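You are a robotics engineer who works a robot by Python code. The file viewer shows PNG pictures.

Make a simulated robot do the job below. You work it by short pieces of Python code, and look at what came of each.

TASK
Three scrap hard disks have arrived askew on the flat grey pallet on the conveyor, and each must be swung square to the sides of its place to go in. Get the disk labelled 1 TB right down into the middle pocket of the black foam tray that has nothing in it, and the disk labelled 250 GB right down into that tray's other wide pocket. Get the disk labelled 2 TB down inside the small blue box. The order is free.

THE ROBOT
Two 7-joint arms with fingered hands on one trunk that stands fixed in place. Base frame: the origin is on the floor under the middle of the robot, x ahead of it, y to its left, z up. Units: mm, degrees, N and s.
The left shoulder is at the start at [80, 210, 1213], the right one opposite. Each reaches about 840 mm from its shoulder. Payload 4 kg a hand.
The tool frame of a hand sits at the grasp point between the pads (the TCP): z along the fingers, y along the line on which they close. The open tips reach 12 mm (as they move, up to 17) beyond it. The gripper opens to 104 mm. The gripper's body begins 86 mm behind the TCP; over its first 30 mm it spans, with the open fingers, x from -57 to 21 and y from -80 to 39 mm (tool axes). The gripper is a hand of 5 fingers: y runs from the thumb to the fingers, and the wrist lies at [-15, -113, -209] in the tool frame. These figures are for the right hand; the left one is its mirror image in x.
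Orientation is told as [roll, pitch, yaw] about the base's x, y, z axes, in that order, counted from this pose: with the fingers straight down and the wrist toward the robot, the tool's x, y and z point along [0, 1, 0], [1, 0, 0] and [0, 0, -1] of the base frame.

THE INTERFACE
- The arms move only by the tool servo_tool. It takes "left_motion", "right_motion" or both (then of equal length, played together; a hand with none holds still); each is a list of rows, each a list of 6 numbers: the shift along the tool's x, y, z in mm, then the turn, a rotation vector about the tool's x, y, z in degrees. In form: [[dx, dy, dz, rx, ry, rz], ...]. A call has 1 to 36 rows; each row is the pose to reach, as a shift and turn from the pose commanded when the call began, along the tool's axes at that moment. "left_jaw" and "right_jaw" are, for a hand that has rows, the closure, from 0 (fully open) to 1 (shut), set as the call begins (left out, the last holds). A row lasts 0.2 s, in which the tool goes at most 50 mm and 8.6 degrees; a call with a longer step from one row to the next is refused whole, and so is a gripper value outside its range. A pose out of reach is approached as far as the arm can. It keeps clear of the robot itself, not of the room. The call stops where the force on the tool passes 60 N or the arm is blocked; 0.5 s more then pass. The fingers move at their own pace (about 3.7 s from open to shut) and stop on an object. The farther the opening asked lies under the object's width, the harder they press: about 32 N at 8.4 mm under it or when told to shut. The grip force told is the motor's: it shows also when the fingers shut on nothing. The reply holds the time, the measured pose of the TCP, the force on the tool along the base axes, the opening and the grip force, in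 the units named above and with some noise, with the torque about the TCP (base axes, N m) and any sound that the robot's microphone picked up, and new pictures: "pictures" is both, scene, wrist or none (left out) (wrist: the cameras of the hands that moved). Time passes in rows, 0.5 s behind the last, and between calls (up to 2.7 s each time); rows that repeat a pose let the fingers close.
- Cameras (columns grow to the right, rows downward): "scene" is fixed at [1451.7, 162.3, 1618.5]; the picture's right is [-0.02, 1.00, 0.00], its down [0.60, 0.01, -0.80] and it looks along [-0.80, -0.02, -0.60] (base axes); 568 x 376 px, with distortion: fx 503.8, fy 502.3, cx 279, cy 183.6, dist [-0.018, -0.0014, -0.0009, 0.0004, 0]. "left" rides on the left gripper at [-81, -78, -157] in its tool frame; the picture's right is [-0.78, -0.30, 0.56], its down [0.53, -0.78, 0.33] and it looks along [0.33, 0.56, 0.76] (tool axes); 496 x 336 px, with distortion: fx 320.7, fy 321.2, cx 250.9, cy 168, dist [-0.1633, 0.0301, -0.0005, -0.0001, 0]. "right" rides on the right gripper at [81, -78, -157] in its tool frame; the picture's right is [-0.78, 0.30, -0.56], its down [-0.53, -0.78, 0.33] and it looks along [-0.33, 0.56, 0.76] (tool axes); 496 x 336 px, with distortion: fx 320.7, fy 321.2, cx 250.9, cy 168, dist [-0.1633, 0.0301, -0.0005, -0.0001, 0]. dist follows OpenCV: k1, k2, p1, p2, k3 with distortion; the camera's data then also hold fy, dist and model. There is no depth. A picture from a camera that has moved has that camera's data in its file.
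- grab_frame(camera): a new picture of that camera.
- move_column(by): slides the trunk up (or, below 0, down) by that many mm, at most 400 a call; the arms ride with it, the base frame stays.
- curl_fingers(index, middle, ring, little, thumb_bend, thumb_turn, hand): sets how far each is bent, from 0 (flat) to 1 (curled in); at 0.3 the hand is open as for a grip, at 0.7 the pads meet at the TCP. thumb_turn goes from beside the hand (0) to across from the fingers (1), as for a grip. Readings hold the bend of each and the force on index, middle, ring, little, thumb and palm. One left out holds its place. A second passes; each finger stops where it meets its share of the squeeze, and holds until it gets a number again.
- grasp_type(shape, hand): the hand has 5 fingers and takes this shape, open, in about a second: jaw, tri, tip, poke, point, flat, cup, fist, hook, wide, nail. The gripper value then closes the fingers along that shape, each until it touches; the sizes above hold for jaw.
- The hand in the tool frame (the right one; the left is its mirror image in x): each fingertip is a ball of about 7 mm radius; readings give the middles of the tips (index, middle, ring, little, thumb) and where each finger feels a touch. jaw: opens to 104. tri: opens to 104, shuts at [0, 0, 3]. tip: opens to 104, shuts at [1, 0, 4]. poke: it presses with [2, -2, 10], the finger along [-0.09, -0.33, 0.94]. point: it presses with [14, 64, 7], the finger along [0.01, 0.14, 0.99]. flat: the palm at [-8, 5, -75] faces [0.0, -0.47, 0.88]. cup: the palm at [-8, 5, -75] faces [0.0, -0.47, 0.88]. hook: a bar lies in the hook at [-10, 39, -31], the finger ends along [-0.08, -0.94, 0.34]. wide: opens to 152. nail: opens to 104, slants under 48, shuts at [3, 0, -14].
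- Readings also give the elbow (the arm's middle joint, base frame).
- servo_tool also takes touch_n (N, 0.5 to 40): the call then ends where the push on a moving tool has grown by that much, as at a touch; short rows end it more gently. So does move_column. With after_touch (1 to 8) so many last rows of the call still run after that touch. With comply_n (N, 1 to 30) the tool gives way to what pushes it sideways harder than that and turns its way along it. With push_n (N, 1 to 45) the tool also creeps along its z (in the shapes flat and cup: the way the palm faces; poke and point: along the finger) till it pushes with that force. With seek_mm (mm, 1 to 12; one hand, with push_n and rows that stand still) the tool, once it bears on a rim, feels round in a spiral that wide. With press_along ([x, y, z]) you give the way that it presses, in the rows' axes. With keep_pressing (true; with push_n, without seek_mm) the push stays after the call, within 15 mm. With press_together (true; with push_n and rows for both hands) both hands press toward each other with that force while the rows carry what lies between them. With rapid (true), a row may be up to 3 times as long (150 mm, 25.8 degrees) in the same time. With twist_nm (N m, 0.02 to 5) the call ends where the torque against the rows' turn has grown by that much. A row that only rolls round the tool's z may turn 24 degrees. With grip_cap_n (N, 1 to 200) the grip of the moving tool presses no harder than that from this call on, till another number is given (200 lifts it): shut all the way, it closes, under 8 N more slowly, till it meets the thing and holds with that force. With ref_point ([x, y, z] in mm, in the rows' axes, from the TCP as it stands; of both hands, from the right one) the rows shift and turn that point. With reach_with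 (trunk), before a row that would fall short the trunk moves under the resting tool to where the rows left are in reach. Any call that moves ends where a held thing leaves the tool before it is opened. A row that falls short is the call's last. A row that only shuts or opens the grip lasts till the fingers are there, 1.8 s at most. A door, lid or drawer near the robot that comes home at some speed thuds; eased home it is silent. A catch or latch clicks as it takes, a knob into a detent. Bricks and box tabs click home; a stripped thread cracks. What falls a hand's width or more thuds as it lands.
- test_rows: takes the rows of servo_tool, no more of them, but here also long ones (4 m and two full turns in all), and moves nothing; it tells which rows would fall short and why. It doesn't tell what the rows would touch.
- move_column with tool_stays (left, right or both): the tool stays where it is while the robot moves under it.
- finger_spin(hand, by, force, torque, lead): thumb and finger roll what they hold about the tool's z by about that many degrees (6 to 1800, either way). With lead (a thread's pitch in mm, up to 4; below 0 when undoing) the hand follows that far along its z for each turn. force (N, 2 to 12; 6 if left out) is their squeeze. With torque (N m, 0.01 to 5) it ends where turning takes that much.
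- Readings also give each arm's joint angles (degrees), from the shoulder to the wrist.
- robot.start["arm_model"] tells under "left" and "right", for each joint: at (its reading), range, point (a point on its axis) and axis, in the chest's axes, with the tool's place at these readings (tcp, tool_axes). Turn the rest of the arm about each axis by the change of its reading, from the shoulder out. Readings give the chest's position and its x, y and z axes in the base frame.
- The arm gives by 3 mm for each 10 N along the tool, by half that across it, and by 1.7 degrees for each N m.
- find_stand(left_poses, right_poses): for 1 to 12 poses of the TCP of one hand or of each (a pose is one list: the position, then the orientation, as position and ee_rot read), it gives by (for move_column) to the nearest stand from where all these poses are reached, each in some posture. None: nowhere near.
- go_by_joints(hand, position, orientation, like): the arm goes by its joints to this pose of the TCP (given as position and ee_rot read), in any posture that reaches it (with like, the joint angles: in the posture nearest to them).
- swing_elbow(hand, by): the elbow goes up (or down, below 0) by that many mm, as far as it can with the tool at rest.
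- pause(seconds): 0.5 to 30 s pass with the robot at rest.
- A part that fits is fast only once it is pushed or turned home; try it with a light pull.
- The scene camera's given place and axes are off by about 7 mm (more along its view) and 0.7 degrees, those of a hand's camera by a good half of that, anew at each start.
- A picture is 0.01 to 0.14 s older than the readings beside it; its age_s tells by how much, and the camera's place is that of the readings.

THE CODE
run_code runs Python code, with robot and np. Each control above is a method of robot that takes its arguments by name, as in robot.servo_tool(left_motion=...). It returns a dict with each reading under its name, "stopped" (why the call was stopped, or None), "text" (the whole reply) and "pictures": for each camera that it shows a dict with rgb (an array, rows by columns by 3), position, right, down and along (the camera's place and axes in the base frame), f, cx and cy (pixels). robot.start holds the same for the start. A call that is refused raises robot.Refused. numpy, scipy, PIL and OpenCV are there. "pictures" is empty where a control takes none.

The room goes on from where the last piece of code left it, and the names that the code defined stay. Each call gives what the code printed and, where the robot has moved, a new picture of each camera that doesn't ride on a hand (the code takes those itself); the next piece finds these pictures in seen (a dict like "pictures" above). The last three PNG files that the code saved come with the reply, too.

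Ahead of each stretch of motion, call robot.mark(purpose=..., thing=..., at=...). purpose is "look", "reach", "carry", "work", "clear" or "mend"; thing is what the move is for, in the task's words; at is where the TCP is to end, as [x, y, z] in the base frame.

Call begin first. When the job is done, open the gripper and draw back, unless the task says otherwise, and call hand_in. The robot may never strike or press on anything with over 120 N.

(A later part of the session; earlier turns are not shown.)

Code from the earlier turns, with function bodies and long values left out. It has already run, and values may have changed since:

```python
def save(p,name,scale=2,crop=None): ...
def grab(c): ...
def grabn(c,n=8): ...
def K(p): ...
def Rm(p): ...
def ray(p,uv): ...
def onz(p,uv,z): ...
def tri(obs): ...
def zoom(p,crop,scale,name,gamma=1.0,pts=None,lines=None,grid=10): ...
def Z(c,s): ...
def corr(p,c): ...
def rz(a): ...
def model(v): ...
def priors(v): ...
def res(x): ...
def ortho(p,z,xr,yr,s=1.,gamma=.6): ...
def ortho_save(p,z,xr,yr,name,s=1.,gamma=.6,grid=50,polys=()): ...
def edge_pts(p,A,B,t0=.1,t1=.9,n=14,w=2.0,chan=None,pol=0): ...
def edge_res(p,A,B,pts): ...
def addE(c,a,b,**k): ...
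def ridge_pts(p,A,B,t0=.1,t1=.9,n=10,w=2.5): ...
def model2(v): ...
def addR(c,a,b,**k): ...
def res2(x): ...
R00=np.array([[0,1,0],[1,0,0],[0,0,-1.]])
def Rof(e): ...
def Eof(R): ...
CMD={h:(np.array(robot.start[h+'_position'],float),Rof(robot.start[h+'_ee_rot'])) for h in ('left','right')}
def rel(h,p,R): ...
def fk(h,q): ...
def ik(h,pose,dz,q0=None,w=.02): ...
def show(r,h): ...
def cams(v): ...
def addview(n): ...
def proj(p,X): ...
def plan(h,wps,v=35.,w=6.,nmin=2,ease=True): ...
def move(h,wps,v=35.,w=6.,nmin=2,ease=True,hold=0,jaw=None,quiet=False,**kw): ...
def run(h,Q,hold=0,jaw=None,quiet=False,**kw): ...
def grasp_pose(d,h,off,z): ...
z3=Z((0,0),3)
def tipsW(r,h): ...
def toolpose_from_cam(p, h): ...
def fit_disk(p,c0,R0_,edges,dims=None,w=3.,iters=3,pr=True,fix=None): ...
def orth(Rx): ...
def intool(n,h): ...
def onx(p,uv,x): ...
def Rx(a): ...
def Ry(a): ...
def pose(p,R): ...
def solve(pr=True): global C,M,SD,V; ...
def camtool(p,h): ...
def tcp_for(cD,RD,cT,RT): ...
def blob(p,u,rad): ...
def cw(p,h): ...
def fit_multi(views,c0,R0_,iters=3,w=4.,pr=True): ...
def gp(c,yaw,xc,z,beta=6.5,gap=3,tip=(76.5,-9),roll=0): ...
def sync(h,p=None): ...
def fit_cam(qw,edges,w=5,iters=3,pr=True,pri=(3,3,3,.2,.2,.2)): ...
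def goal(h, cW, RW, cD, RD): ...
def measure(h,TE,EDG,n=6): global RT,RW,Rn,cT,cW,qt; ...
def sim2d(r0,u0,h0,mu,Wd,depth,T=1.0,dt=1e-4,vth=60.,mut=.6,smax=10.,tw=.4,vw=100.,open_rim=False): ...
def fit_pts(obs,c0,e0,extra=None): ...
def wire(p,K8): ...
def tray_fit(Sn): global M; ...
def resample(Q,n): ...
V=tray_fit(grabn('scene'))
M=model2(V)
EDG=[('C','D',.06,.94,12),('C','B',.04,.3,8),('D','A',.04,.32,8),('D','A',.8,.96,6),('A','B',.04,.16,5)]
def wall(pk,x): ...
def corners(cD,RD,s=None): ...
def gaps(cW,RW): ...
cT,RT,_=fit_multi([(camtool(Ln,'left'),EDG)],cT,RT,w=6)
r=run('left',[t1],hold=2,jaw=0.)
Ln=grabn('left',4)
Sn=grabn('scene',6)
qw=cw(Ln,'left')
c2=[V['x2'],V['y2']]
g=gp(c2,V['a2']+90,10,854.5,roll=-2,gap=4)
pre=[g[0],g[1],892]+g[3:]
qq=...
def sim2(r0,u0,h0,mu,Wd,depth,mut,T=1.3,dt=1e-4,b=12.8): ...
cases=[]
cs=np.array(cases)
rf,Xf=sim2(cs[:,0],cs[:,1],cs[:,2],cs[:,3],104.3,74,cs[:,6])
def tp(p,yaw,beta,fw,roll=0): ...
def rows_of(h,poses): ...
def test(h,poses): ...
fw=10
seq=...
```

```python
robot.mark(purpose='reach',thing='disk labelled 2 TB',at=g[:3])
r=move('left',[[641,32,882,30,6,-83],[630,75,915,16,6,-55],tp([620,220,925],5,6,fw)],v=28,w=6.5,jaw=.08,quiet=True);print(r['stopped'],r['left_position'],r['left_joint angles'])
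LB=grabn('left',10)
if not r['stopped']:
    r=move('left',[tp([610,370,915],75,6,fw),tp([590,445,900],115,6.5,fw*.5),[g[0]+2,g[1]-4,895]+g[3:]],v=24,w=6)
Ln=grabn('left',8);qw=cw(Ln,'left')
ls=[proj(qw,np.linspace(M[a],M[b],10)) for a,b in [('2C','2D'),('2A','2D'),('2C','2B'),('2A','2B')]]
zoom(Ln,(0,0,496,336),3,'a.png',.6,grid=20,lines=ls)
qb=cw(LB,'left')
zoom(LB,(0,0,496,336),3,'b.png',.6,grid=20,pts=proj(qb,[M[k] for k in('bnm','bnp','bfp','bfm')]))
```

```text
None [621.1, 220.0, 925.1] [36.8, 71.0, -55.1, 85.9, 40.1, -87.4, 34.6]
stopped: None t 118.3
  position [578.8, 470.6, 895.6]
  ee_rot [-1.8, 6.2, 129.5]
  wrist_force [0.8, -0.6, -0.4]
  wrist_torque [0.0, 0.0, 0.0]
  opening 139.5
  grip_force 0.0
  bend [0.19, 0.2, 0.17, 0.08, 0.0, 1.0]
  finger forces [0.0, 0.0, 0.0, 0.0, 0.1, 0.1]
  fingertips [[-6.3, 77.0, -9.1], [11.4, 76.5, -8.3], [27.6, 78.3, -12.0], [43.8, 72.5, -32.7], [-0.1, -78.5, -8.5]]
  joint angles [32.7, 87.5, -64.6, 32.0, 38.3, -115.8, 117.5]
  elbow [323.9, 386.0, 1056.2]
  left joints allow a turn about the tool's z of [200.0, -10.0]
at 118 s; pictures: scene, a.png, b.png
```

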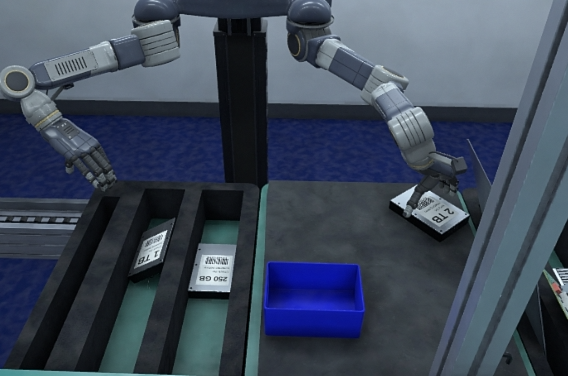

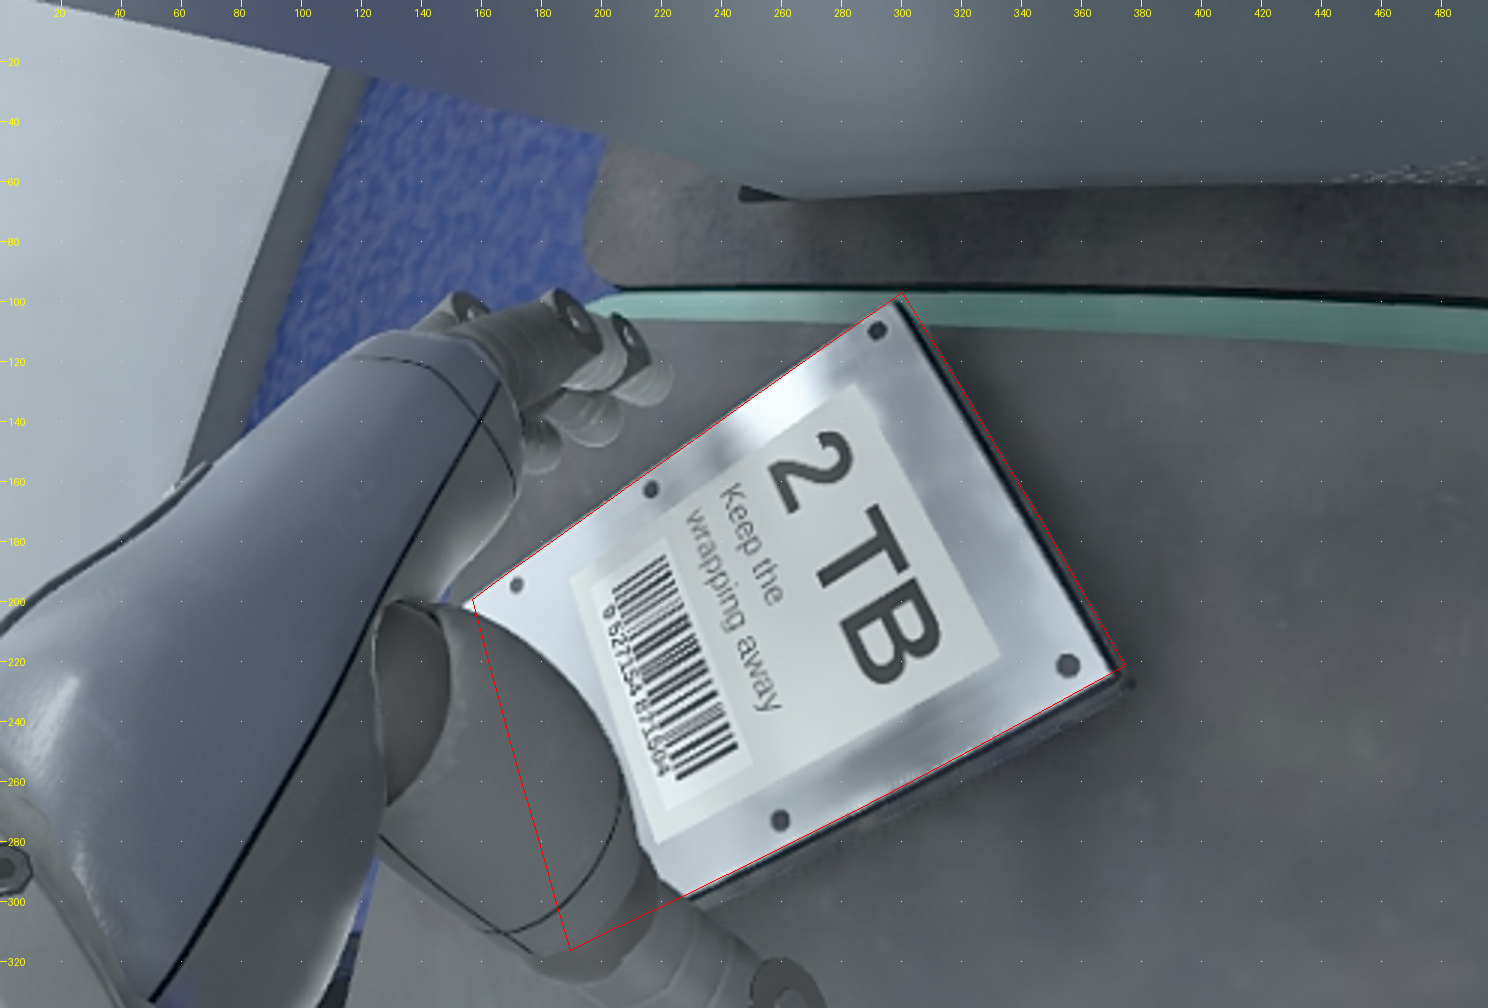

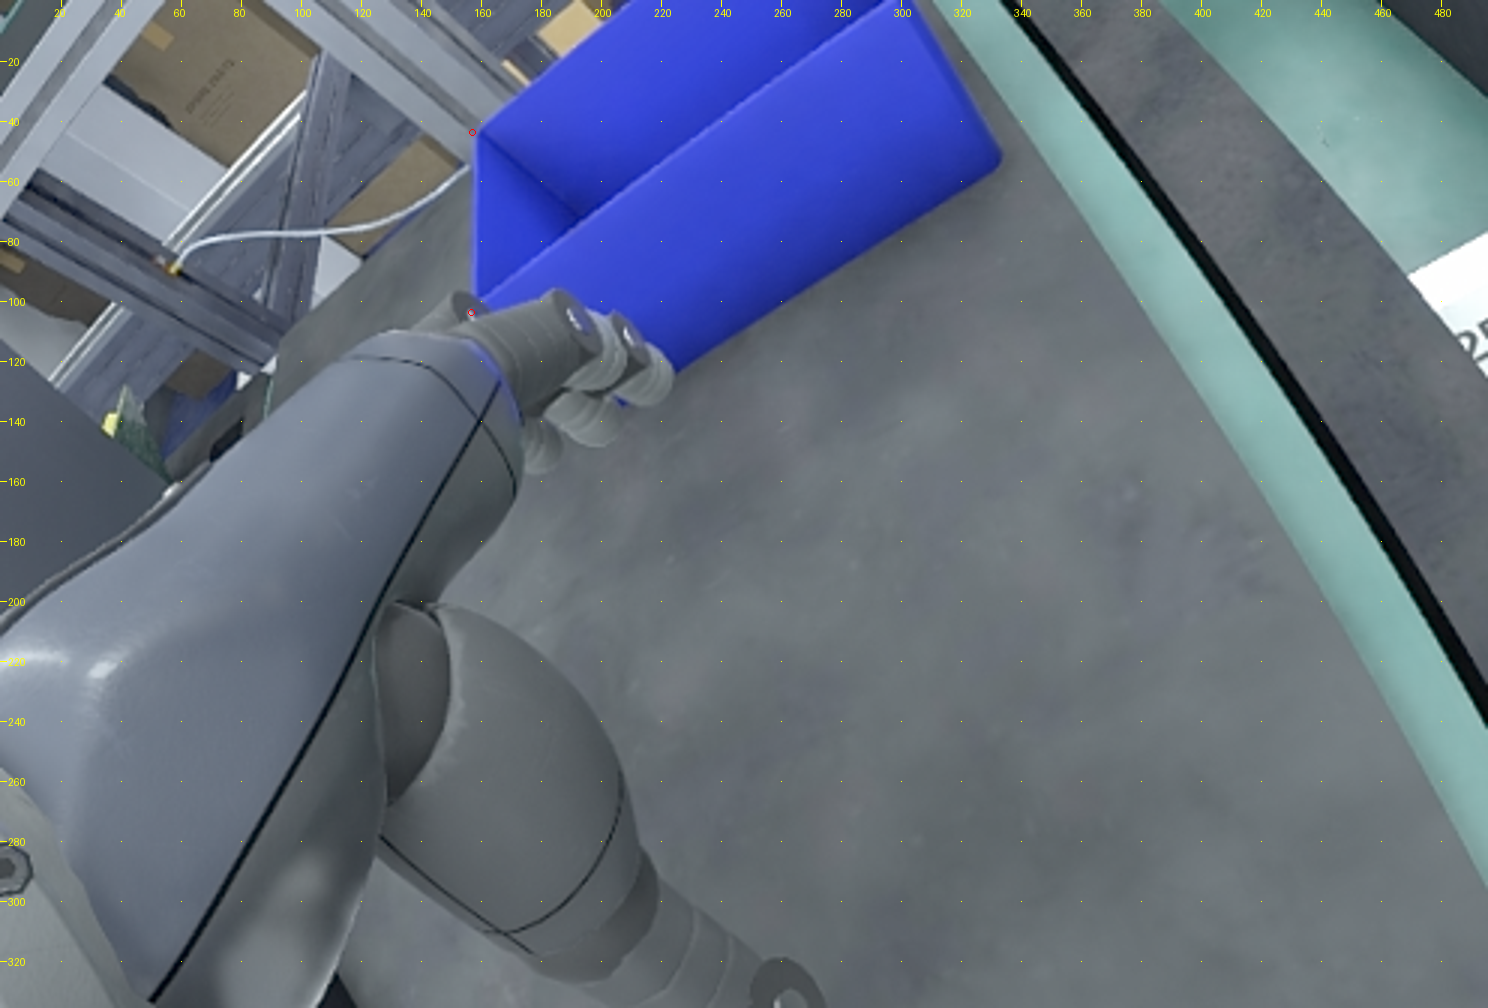

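```python
import inspect
np.set_printoptions(precision=3,suppress=True)
pL=grabn('left',6);pS=grabn('scene',6)
qL=cw(pL,'left')
print(c2,V['a2'],V['dl'],V['dw'])
c2w=np.array([c2[0],c2[1],875.]);R2w=rz(V['a2'])
zoom(pL,(0,0,496,336),2.5,'a.png',.7,lines=wire(qL,corners(c2w,R2w)),grid=50)
zoom(pS,(0,0,568,376),2.2,'b.png',.8,grid=50)
print(cT,RT)
```

```text
[560.0403208758254, 480.61517285768747] 39.833673995893285 144.54341271082163 99.18079064005325
[  7.367  27.044 -19.096] [[ 0.999  0.017 -0.046]
 [ 0.011 -0.991 -0.132]
 [-0.048  0.131 -0.99 ]]
at 118 s; pictures: a.png, b.png
```

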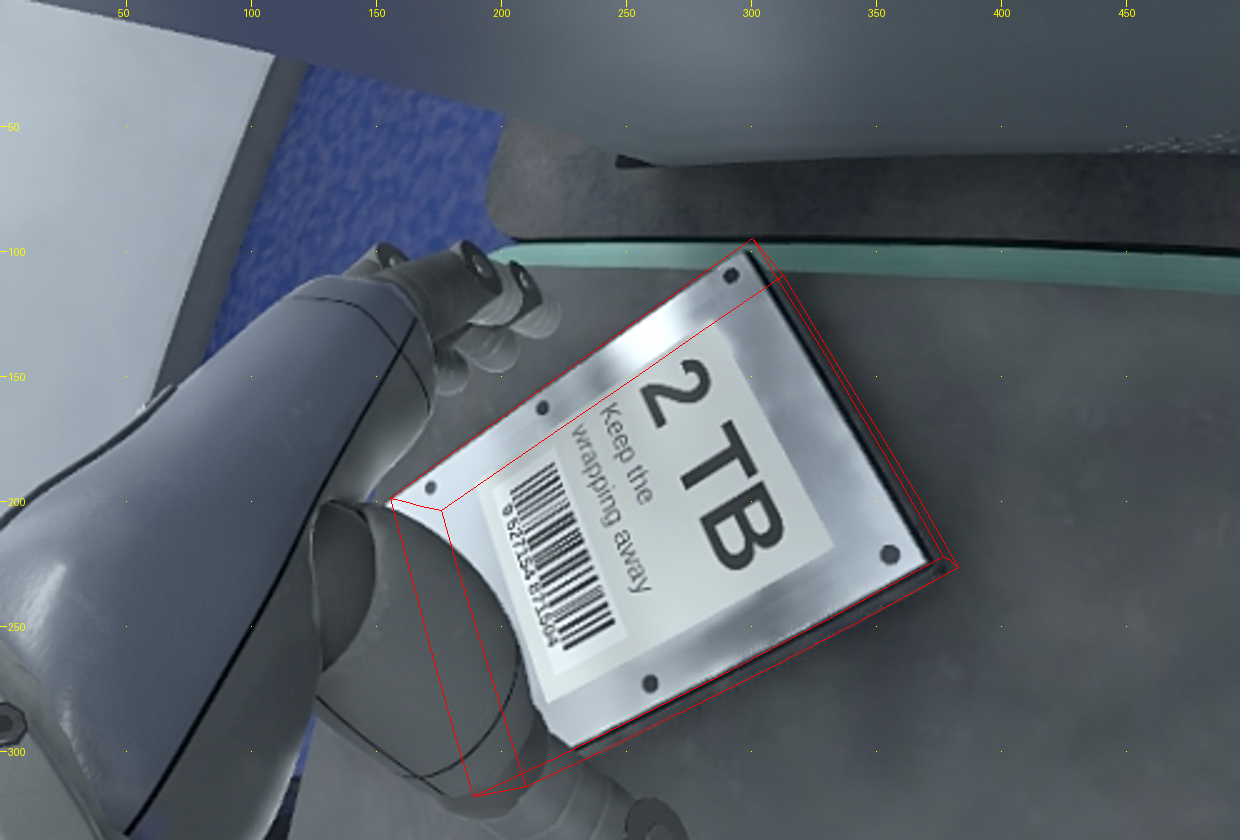

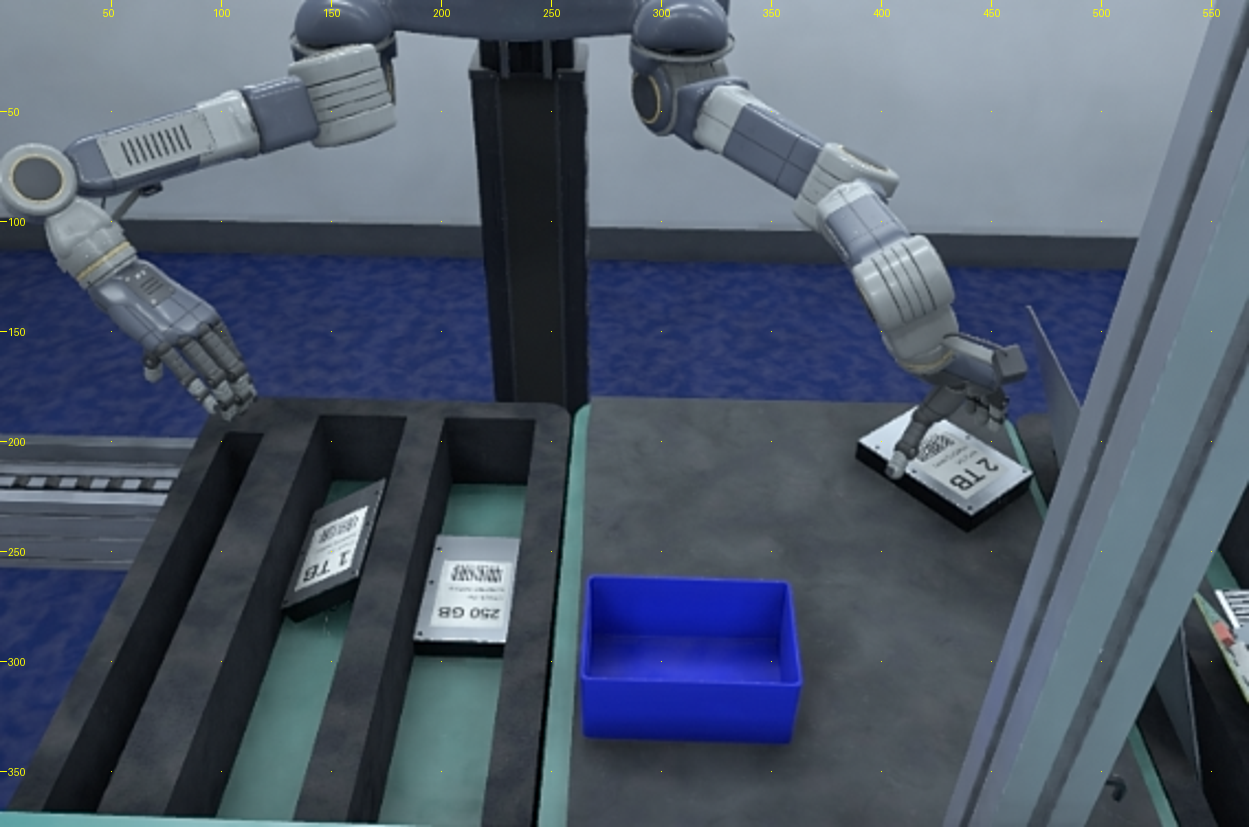

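```python
robot.mark(purpose='reach',thing='disk labelled 2 TB',at=[float(x) for x in g[:3]])
Rg=Rof(g[3:]); g=list(np.array(g[:3])+np.r_[(Rg@[1.5,0,0])[:2],0])+list(g[3:])
rot=list(g[3:])
r=move('left',[[g[0],g[1],880]+rot,[g[0],g[1],864]+rot],v=6,touch_n=3)
if not r['stopped']:
    r=move('left',[g],v=2.5,touch_n=2.5,ease=False)
print(r['text'])
pL=grabn('left',6);qL=cw(pL,'left')
zoom(pL,(0,0,496,336),2.5,'a.png',.7,lines=wire(qL,corners(c2w,R2w)),grid=50)
print(tipsW(r,'left') if True else '')
```

```text
stopped: None t 120.1
  position [577.1, 475.1, 864.1]
  ee_rot [-1.7, 6.2, 129.5]
  wrist_force [-0.4, -0.7, -0.1]
  wrist_torque [-0.01, -0.01, 0.01]
  opening 139.5
  grip_force 0.0
  bend [0.19, 0.2, 0.17, 0.08, 0.0, 1.0]
  finger forces [0.0, 0.1, 0.1, 0.0, 0.0, 0.1]
  fingertips [[-6.3, 77.0, -9.1], [11.4, 76.5, -8.3], [27.6, 78.3, -12.0], [43.8, 72.5, -32.7], [-0.1, -78.5, -8.5]]
  joint angles [33.6, 83.9, -64.6, 33.3, 37.3, -113.6, 118.8]
  elbow [319.1, 386.9, 1034.4]
  left joints allow a turn about the tool's z of [200.0, -20.0]
stopped: stopped in row 4 (left hand): the force on the tool changed by as much as was asked; the commanded pose now lies on the row's line, as far along as the tool got t 121.5
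  position [577.3, 472.7, 858.6]
  ee_rot [-1.9, 6.1, 129.5]
  wrist_force [0.0, 0.1, 0.8]
  wrist_torque [0.06, 0.02, 0.0]
  opening 139.9
  grip_force 0.0
  bend [0.19, 0.2, 0.17, 0.08, 0.0, 1.0]
  finger forces [0.3, 0.6, 0.1, 0.1, 0.1, 0.1]
  fingertips [[-6.3, 77.0, -9.1], [11.4, 76.5, -8.3], [27.6, 78.3, -12.0], [43.8, 72.5, -32.7], [-0.1, -78.5, -8.5]]
  joint angles [33.3, 83.4, -64.6, 32.9, 36.9, -113.0, 118.9]
  elbow [318.6, 386.6, 1031.8]
  left_touch [None, [15.9, 80.6, -0.7], None, None, None]
  left joints allow a turn about the tool's z of [200.0, -10.0]
  stopped in row 4 (left hand) the force on the tool changed by as much as was asked; the commanded pose now lies on the row's line, as far along as the tool got
clock: 121.5
left_position: [577.3, 472.7, 858.6]
left_ee_rot: [-1.9, 6.1, 129.5]
left_wrist_force: [0.0, 0.1, 0.8]
left_wrist_torque: [0.06, 0.02, 0.0]
left_opening: 139.9
left_grip_force: 0.0
left_shape: wide
left_bend: [0.19, 0.2, 0.17, 0.08, 0.0, 1.0]
left_finger forces: [0.3, 0.6, 0.1, 0.1, 0.1, 0.1]
left_fingertips: [[-6.3, 77.0, -9.1], [11.4, 76.5, -8.3], [27.6, 78.3, -12.0], [43.8, 72.5, -32.7], [-0.1, -78.5, -8.5]]
left_touch: [-, [15.9, 80.6, -0.7], -, -, -]
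left_joint angles: [33.3, 83.4, -64.6, 32.9, 36.9, -113.0, 118.9]
left_elbow: [318.6, 386.6, 1031.8]
right_position: [548.9, -279.6, 937.8]
right_ee_rot: [0.1, 0.0, 70.0]
right_wrist_force: [0.6, -1.1, 0.0]
right_wrist_torque: [-0.01, 0.0, 0.01]
right_opening: 96.8
right_grip_force: 0.0
right_shape: wide
right_bend: [0.32, 0.32, 0.32, 0.32, 0.34, 0.98]
right_finger forces: [0.1, 0.0, 0.0, 0.0, 0.0, 0.0]
right_fingertips: [[5.7, 57.3, 3.7], [-10.3, 56.0, 3.8], [-27.4, 57.5, 0.2], [-43.3, 55.2, -18.0], [-0.5, -56.9, 1.8]]
right_joint angles: [-9.6, 108.1, 101.9, 65.0, -79.5, -107.0, -118.8]
right_elbow: [357.4, -144.7, 1172.1]
left joints allow a turn about the tool's z of: [200.0, -10.0]
trunk travel left (down, up): [-449.0, 391.0]
chest position: [3.3, -0.3, 1074.7]
chest axes: [[1.0, 0.0, -0.0034], [-0.0001, 1.0, -0.0006], [0.0034, 0.0006, 1.0]]
stopped in row 4 (left hand): the force on the tool changed by as much as was asked; the commanded pose now lies on the row's line, as far along as the tool got
[array([532.596, 536.355, 859.669]), array([519.376, 524.622, 858.343]), array([505.436, 515.885, 861.295]), array([494.719, 502.352, 881.949]), array([626.235, 413.052, 875.392])]
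at 122 s; pictures: scene, a.png
```

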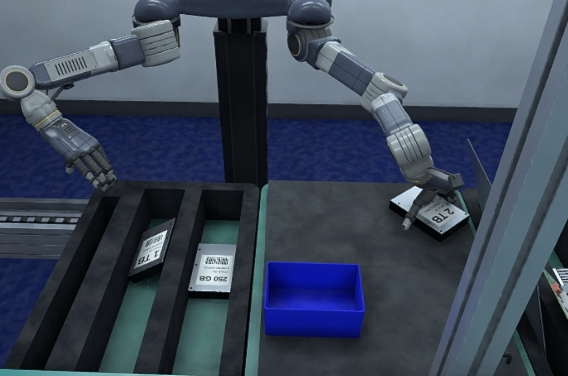

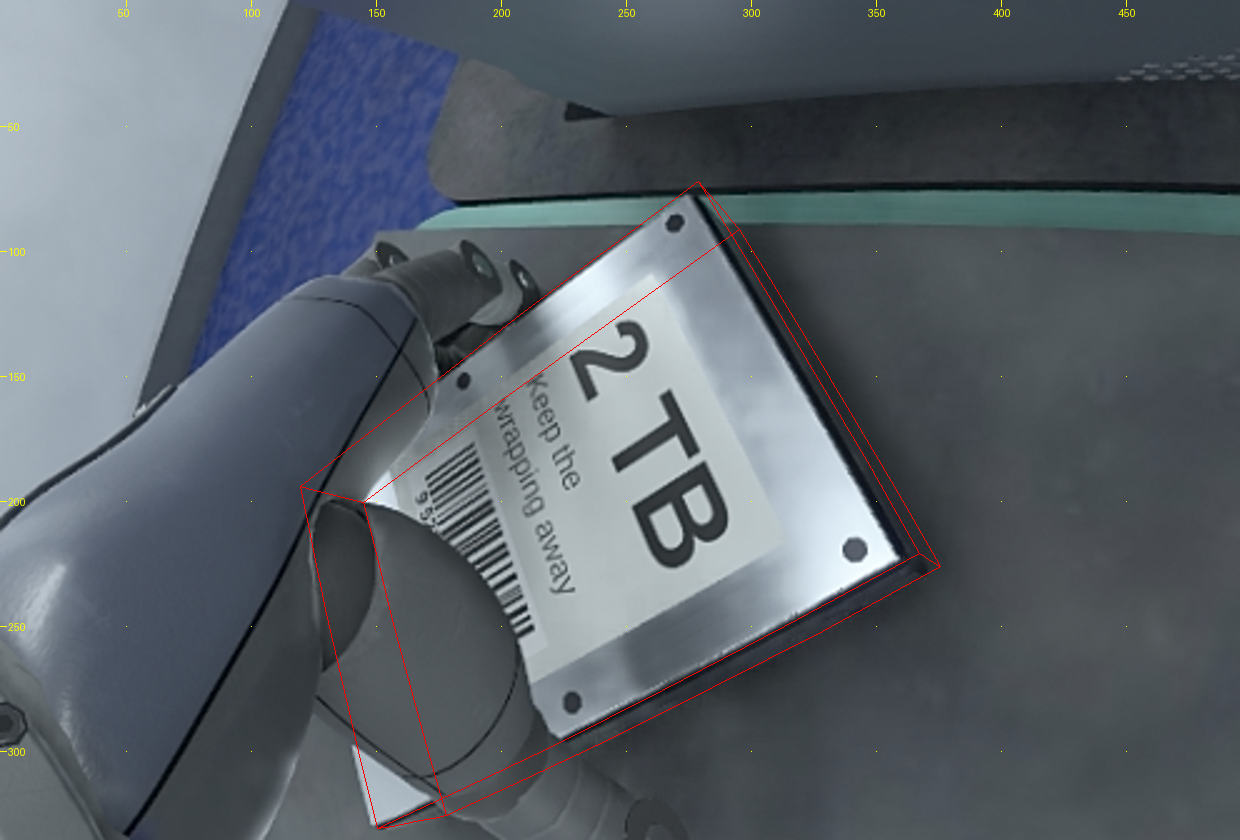

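```python
sync('left',pL)
r=robot.curl_fingers(thumb_bend=.8,hand='left');show(r,'left')
pL=grabn('left',6);qT=camtool(pL,'left')
cT2,RT2,Q=fit_multi([(qT,EDG)],cT,RT)
zoom(pL,(0,0,496,336),2.5,'a.png',.7,lines=wire(qT,corners(cT2,RT2)),grid=50)
print(tipsW(r,'left'))
```

```text
sync [576.932 473.548 857.708] [ -1.618   6.187 129.366]
stopped: None t 122.8
  position [579.6, 469.8, 859.4]
  ee_rot [-1.9, 6.7, 129.2]
  wrist_force [2.5, -4.9, 2.2]
  wrist_torque [-0.16, -0.12, 0.06]
  opening 100.5
  grip_force 21.3
  bend [0.14, 0.17, 0.14, 0.08, 0.07, 1.0]
  finger forces [9.0, 4.7, 4.9, 0.0, 24.3, 0.1]
  fingertips [[-6.4, 83.4, -13.8], [9.6, 81.3, -9.9], [26.5, 81.3, -13.3], [43.8, 72.5, -32.7], [14.3, -28.9, 3.5]]
  joint angles [33.4, 83.4, -64.2, 33.2, 37.3, -112.9, 119.0]
  elbow [318.6, 386.6, 1031.8]
  left_mean force [1.11, -2.06, 2.02]
  left_touch [[-8.2, 74.8, -24.9], [10.0, 77.0, -9.8], [27.0, 74.9, -21.3], None, [13.5, -24.6, -4.7]]
  right_mean force [0.17, -0.23, 0.09]
centre [  9.336  24.334 -19.628] euler [173.64, 1.04, 0.18] sd [0.08, 0.12, 0.17, 0.24, 0.22, 0.08]
[('CD', 12, 0.14), ('CB', 8, 0.63), ('DA', 8, 0.27), ('DA', 6, 0.08), ('AB', 5, 0.05)]
[array([530.818, 539.009, 863.579]), array([520.171, 526.967, 859.426]), array([506.785, 516.477, 862.244]), array([497.024, 500.07 , 881.958]), array([587.048, 438.238, 858.827])]
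at 123 s; pictures: scene, a.png
```

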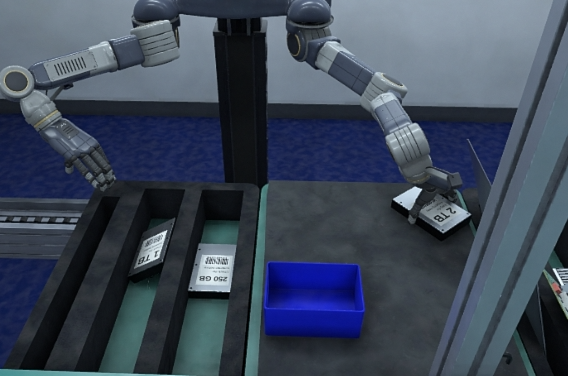

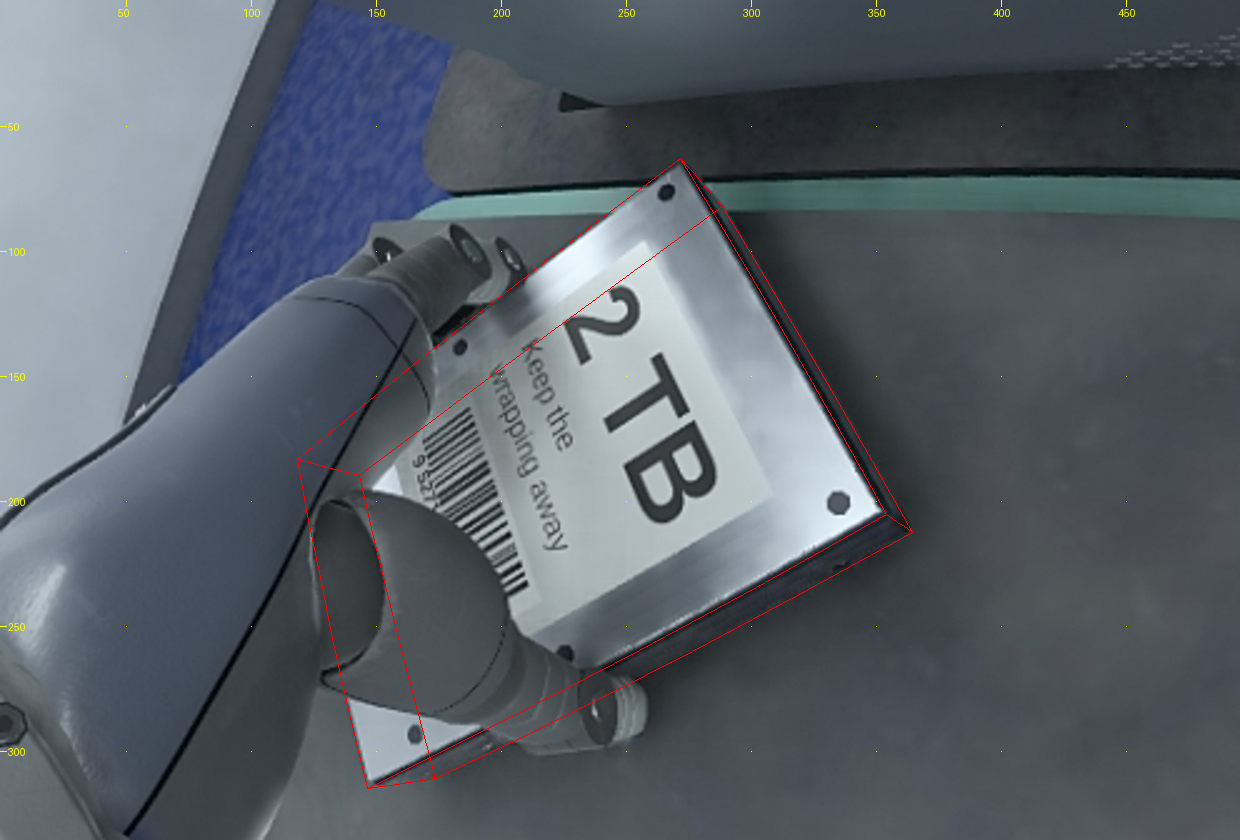

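```python
robot.mark(purpose='carry',thing='disk labelled 2 TB',at=[816,209,945])
p0,R0c=CMD['left'];e0=list(Eof(R0c))
wps=[list(p0+[0,0,4])+e0,list(p0+[1,-1,11])+e0]
Q1=plan('left',wps,v=2.5,w=6,nmin=2,ease=False)
Q=[list(p0)+e0]+[list(q) for q in Q1]+[list(p0+[3,-3,16])+e0,list(p0+[6,-6,21])+[e0[0],e0[1],e0[2]-1],list(p0+[9,-9,25])+[e0[0],e0[1],e0[2]-2.5]]
r=run('left',Q)
pL=grabn('left',6);qT=camtool(pL,'left')
cT3,RT3,Q=fit_multi([(qT,EDG)],cT2,RT2)
zoom(pL,(0,0,496,336),2.5,'a.png',.7,lines=wire(qT,corners(cT3,RT3)),grid=50)
```

```text
stopped: None t 125.2
  position [585.4, 464.1, 883.5]
  ee_rot [-1.6, 6.2, 127.2]
  wrist_force [-0.2, 0.4, -5.7]
  wrist_torque [-0.08, -0.12, 0.0]
  opening 100.6
  grip_force 23.6
  bend [0.13, 0.17, 0.15, 0.08, 0.06, 1.0]
  finger forces [10.3, 5.9, 6.8, 0.1, 23.3, 0.0]
  fingertips [[-6.4, 84.1, -14.5], [10.6, 81.6, -9.5], [26.5, 81.3, -13.3], [43.8, 72.5, -32.7], [12.7, -28.7, 4.3]]
  joint angles [31.9, 86.0, -63.8, 32.3, 36.9, -114.5, 116.4]
  elbow [326.1, 383.3, 1042.5]
  left_touch [[-8.2, 75.1, -23.9], [10.3, 77.6, -9.0], [27.0, 75.8, -19.4], None, [11.9, -24.8, -4.2]]
  left joints allow a turn about the tool's z of [190.0, -10.0]
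centre [  8.536  24.532 -19.072] euler [173.26, 1.86, -1.02] sd [0.07, 0.12, 0.16, 0.25, 0.23, 0.08]
[('CD', 12, 0.17), ('CB', 8, 0.18), ('DA', 8, 0.15), ('DA', 6, 0.13), ('AB', 5, 0.13)]
at 125 s; pictures: scene, a.png
```

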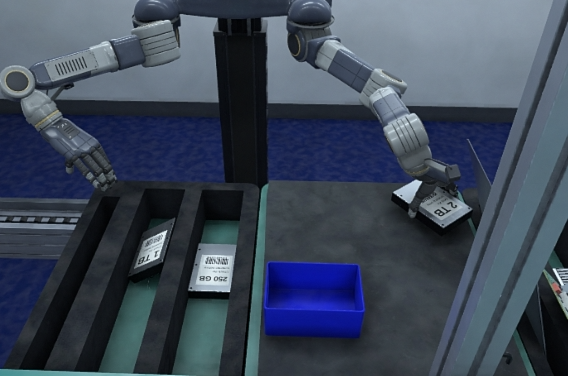

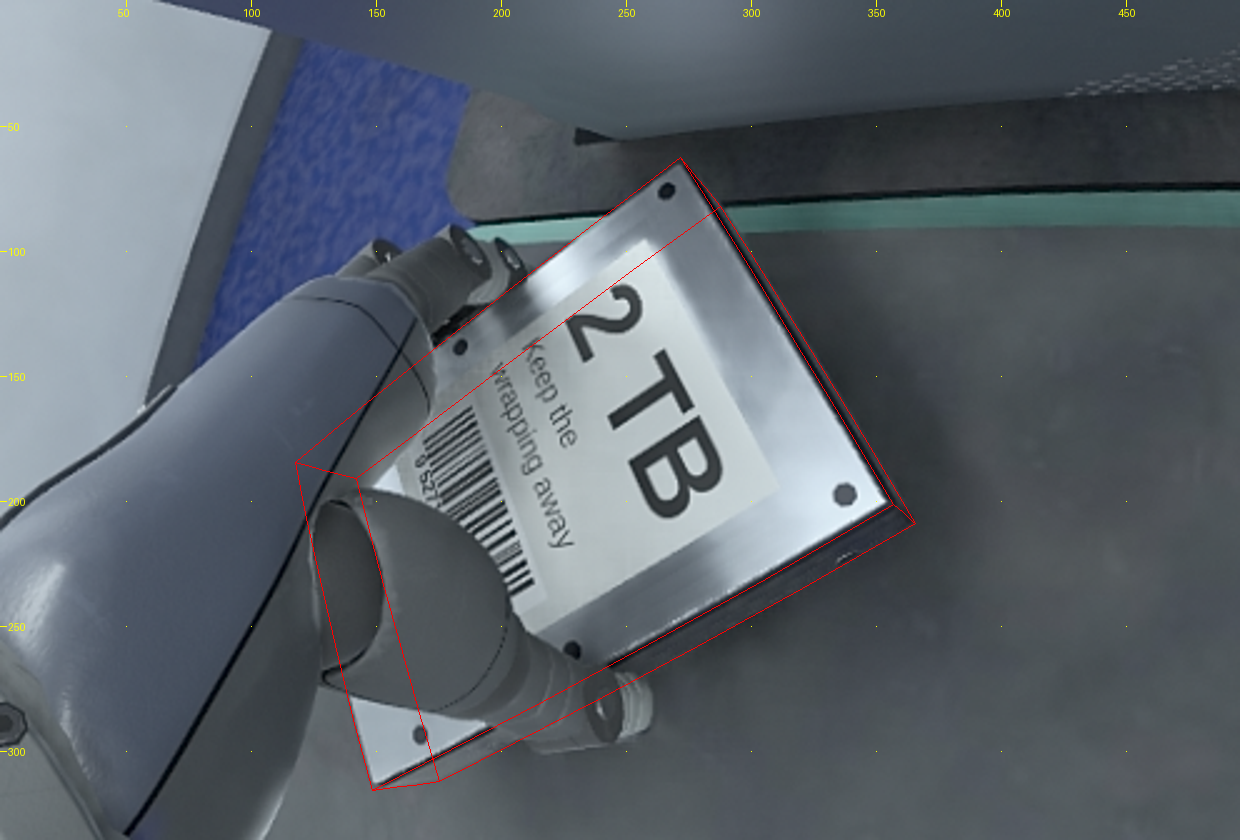

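```python
pL=grabn('left',6);qT=camtool(pL,'left')
cT4,RT4,Q=fit_multi([(qT,EDG)],cT3,RT3)
print({k:np.round(M[k],1).tolist() for k in M if k[0] in 'br' and len(k)==3})
bc=np.array([841.2,209.4,926.]);Rb=rz(-0.5)
def diskgoal(r,u=2.3,h=4.,yoff=0.,bc=bc,Rb=Rb,W=104.3):
    # disk x axis ~ +y of base, disk y axis ~ -x base (thumb side = +y of the disk)
    RD=Rb@Ry(-r)@rz(90)
    low=RD@np.array([0,50.8*V['dw']/99.5,-25.5])
    return bc+Rb@np.array([-W/2+u,yoff,h])-low,RD
for rr in (0,8,12,14,16,18):
    cD,RD=diskgoal(rr);t=tcp_for(cD,RD,cT4,RT4)
    print(rr,np.round(t,1),robot.find_stand(left_poses=[[float(x) for x in t]])['text'][:200])
cD,RD=diskgoal(17,h=16);tA=tcp_for(cD,RD,cT4,RT4)
wps=[tp([615,435,905],110,6.5,4),tp([700,330,955],60,5,10),list(np.array(tA)+[-20,22,8,0,0,10]),tA]
print(np.round(wps,1))
print(test('left',wps))
Qp=plan('left',wps,v=25,w=6)
for q in Qp:
    Rq=Rof(q[3:]);K=corners(q[:3]+Rq@cT4,Rq@RT4);print(np.round(q,0),'xmax',K[:,0].max().round(),'ymin',K[:,1].min().round(),'ymax',K[:,1].max().round(),'zmin',K[:,2].min().round())
```

```text
centre [  8.54   24.515 -19.093] euler [173.31, 1.8, -0.99] sd [0.07, 0.12, 0.16, 0.24, 0.23, 0.08]
[('CD', 12, 0.16), ('CB', 8, 0.17), ('DA', 8, 0.15), ('DA', 6, 0.12), ('AB', 5, 0.14)]
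{'bnm': [785.6, 124.6, 926.0], 'bnp': [787.2, 295.2, 926.0], 'bfp': [896.8, 294.2, 926.0], 'bfm': [895.2, 123.6, 926.0], 'rnm': [787.0, 125.9, 926.0], 'rnp': [788.5, 293.8, 926.0], 'rfp': [895.4, 292.9, 926.0], 'rfm': [893.9, 124.9, 926.0]}
0 [815.2 200.9 939.7  -1.9   6.7  -1.5] by: None
8 [813.6 200.9 942.9  -1.8  -1.3  -1.5] by: None
12 [812.7 200.9 944.4  -1.7  -5.3  -1.5] by: None
14 [812.2 200.9 945.2  -1.7  -7.3  -1.5] by: None
16 [811.6 200.9 945.9  -1.6  -9.3  -1.5] by: None
18 [811.1 201.  946.6  -1.6 -11.3  -1.5] by: None
[[615.  435.  905.   -3.8   7.9 109.5]
 [700.  330.  955.   -8.6  -0.   59.6]
 [791.4 223.  966.3  -1.6 -10.3   8.5]
 [811.4 201.  958.3  -1.6 -10.3  -1.5]]
every row is in reach
left fingertips at the last pose, as now bent (base frame): [[891.0, 194.0, 990.0], [890.0, 212.0, 985.0], [889.0, 228.0, 988.0], [878.0, 246.0, 1005.0], [784.0, 216.0, 950.0]]
[590. 460. 886.  -2.   7. 124.] xmax 657.0 ymin 393.0 ymax 561.0 zmin 877.0
[596. 455. 891.  -2.   7. 121.] xmax 663.0 ymin 391.0 ymax 555.0 zmin 880.0
[602. 449. 895.  -3.   7. 117.] xmax 670.0 ymin 389.0 ymax 548.0 zmin 883.0
[609. 442. 900.  -3.   8. 113.] xmax 677.0 ymin 386.0 ymax 539.0 zmin 887.0
[616. 434. 906.  -4.   8. 109.] xmax 685.0 ymin 383.0 ymax 529.0 zmin 892.0
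[624. 425. 911.  -4.   8. 104.] xmax 693.0 ymin 380.0 ymax 517.0 zmin 897.0
[632. 415. 917.  -5.   7.  99.] xmax 701.0 ymin 376.0 ymax 503.0 zmin 902.0
[641. 404. 924.  -6.   7.  94.] xmax 708.0 ymin 372.0 ymax 487.0 zmin 909.0
[650. 393. 930.  -6.   6.  89.] xmax 716.0 ymin 368.0 ymax 470.0 zmin 914.0
[660. 380. 937.  -7.   5.  83.] xmax 732.0 ymin 350.0 ymax 466.0 zmin 919.0
[670. 368. 943.  -8.   4.  77.] xmax 749.0 ymin 331.0 ymax 460.0 zmin 924.0
[680. 355. 948.  -8.   2.  71.] xmax 765.0 ymin 312.0 ymax 454.0 zmin 928.0
[690. 342. 952.  -9.   1.  65.] xmax 780.0 ymin 294.0 ymax 446.0 zmin 931.0
[700. 330. 955.  -9.  -0.  60.] xmax 794.0 ymin 277.0 ymax 438.0 zmin 933.0
[710. 317. 957.  -8.  -1.  54.] xmax 808.0 ymin 260.0 ymax 428.0 zmin 935.0
[721. 305. 959.  -8.  -3.  48.] xmax 820.0 ymin 244.0 ymax 418.0 zmin 937.0
[731. 293. 961.  -7.  -4.  42.] xmax 831.0 ymin 229.0 ymax 407.0 zmin 940.0
[740. 282. 962.  -6.  -6.  36.] xmax 841.0 ymin 215.0 ymax 394.0 zmin 942.0
[750. 271. 964.  -5.  -7.  31.] xmax 849.0 ymin 202.0 ymax 381.0 zmin 945.0
[759. 260. 965.  -3.  -8.  26.] xmax 857.0 ymin 190.0 ymax 368.0 zmin 947.0
[768. 249. 965.  -3.  -9.  21.] xmax 864.0 ymin 179.0 ymax 354.0 zmin 948.0
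[777. 240. 966.  -2. -10.  16.] xmax 869.0 ymin 170.0 ymax 341.0 zmin 949.0
[785. 230. 966.  -2. -10.  12.] xmax 874.0 ymin 161.0 ymax 327.0 zmin 950.0
[792. 222. 966.  -2. -10.   8.] xmax 878.0 ymin 154.0 ymax 315.0 zmin 950.0
[800. 214. 964.  -2. -10.   4.] xmax 882.0 ymin 147.0 ymax 303.0 zmin 948.0
[806. 207. 961.  -2. -10.   1.] xmax 885.0 ymin 141.0 ymax 292.0 zmin 945.0
[811. 201. 958.  -2. -10.  -2.] xmax 889.0 ymin 136.0 ymax 283.0 zmin 942.0
at 125 s; pictures: scene
```

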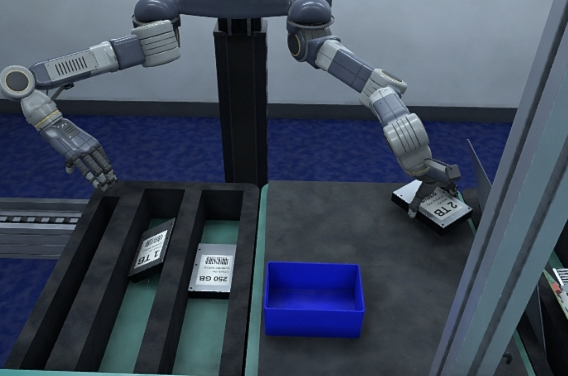

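```python
wps=[tp([615,435,905],110,6.5,4),tp([700,330,960],60,5,10),list(np.array(tA)+[-20,22,8,0,0,10]),tA]
tt=test('left',wps);print(tt)
assert 'every row is in reach' in tt
robot.mark(purpose='carry',thing='disk labelled 2 TB',at=[float(x) for x in tA[:3]])
r=move('left',wps,v=25,w=6)
pL=grabn('left',8);qT=camtool(pL,'left');qL=cw(pL,'left')
cT5,RT5,Q=fit_multi([(qT,EDG)],cT4,RT4)
box=[M[k] for k in('bnm','bnp','bfp','bfm')]
bl=lambda q:[proj(q,np.linspace(box[i],box[(i+1)%4],8)) for i in range(4)]
zoom(pL,(0,0,496,336),2.5,'a.png',.7,lines=wire(qT,corners(cT5,RT5))+bl(qL),grid=50)
pS=grabn('scene',8);qS=cw(pS,'scene')
pt,Rt=toolpose_from_cam(pL,'left')
zoom(pS,(240,190,390,350),7,'b.png',.7,lines=wire(qS,corners(pt+Rt@cT5,Rt@RT5))+bl(qS),grid=10)
```

```text
every row is in reach
left fingertips at the last pose, as now bent (base frame): [[891.0, 194.0, 990.0], [890.0, 212.0, 985.0], [889.0, 228.0, 988.0], [878.0, 246.0, 1005.0], [784.0, 216.0, 950.0]]
stopped: None t 131.7
  position [812.4, 202.1, 959.4]
  ee_rot [-1.3, -10.6, -1.1]
  wrist_force [0.6, 0.7, -5.7]
  wrist_torque [-0.02, 0.16, -0.03]
  opening 100.6
  grip_force 22.9
  bend [0.13, 0.17, 0.15, 0.08, 0.06, 1.0]
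  finger forces [10.1, 5.5, 6.2, 0.1, 23.6, 0.1]
  fingertips [[-6.4, 84.1, -14.5], [10.6, 81.6, -9.5], [26.5, 81.3, -13.3], [43.8, 72.5, -32.7], [12.7, -28.7, 4.3]]
  joint angles [11.0, 92.0, -60.7, 21.8, 58.0, -54.8, 8.6]
  elbow [372.0, 285.4, 1073.2]
  left_touch [[-7.7, 75.0, -23.6], [11.4, 77.3, -9.1], [27.8, 74.5, -21.6], None, [12.7, -25.9, -3.9]]
  left joints allow a turn about the tool's z of [20.0, -30.0]
centre [  8.433  24.798 -18.797] euler [172.81, 2.38, -1.09] sd [0.06, 0.11, 0.14, 0.22, 0.21, 0.07]
[('CD', 12, 0.07), ('CB', 8, 0.09), ('DA', 8, 0.1), ('DA', 6, 0.07), ('AB', 5, 0.08)]
at 132 s; pictures: scene, a.png, b.png
```

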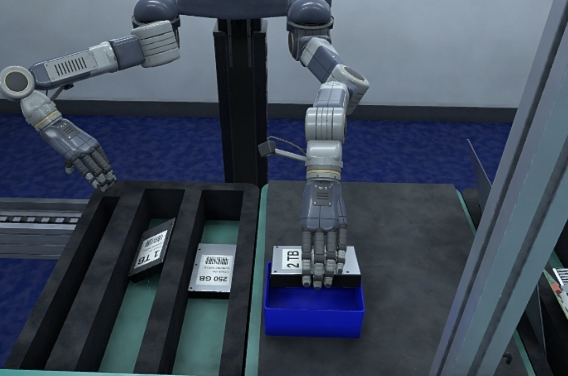

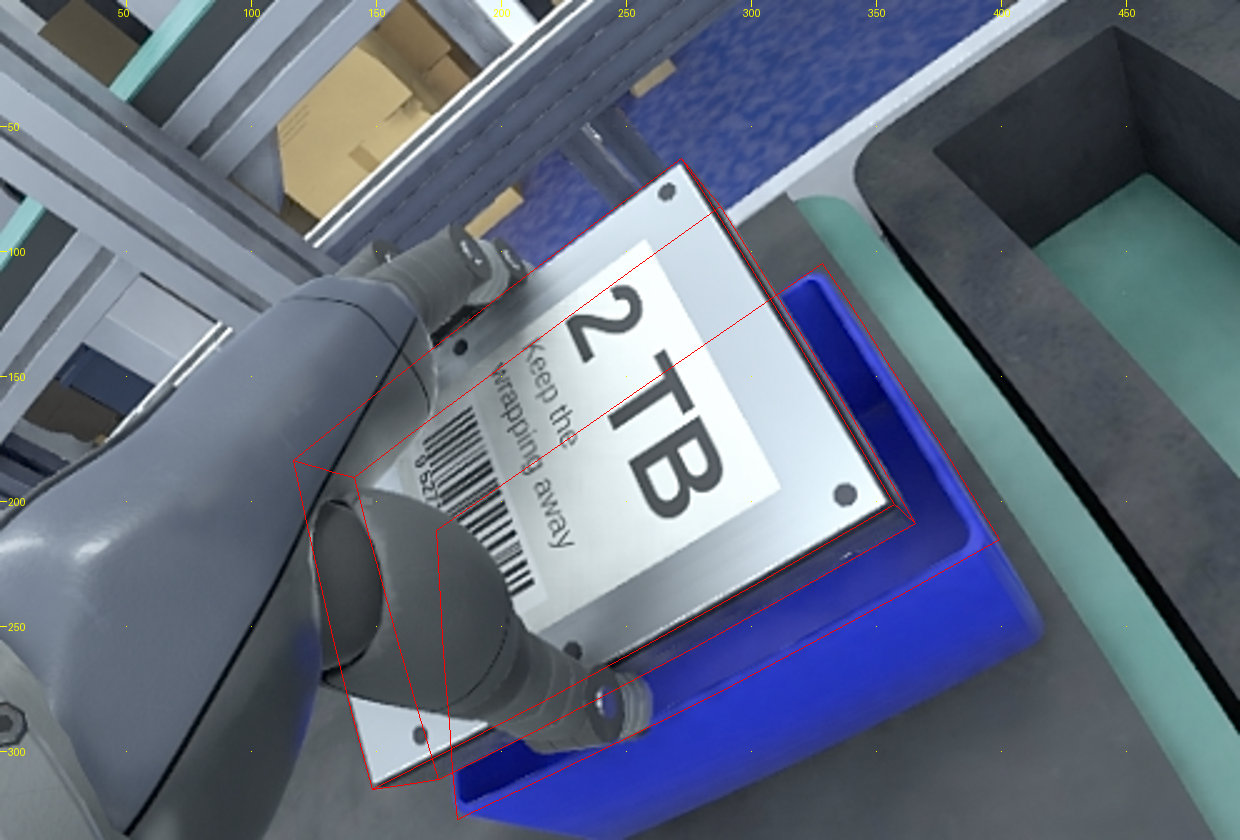

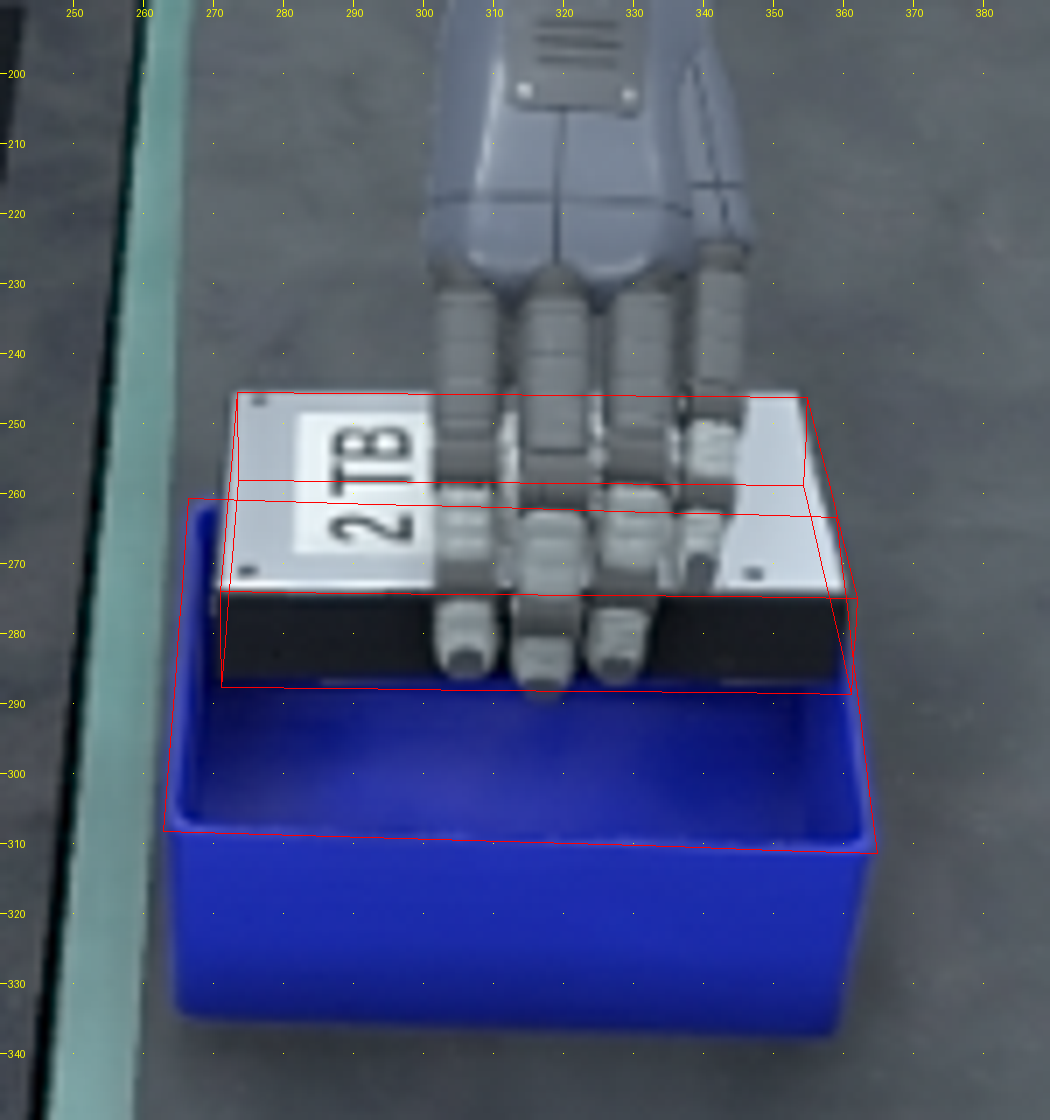

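```python
cW=pt+Rt@cT5;RW=Rt@RT5
print(pt,Eof(Rt));print(corners(cW,RW))
zoom(pL,(290,90,430,270),7,'a.png',.6,grid=10)
zoom(pL,(140,230,330,336),7,'b.png',.6,grid=10)
```

```text
[811.577 202.18  958.389] [ -1.145 -10.61   -1.273]
[[784.463 284.031 967.105]
 [880.906 283.525 998.025]
 [880.966 137.008 995.42 ]
 [784.523 137.515 964.499]
 [792.249 284.467 942.826]
 [888.692 283.96  973.747]
 [888.752 137.444 971.141]
 [792.309 137.95  940.221]]
at 132 s; pictures: a.png, b.png
```

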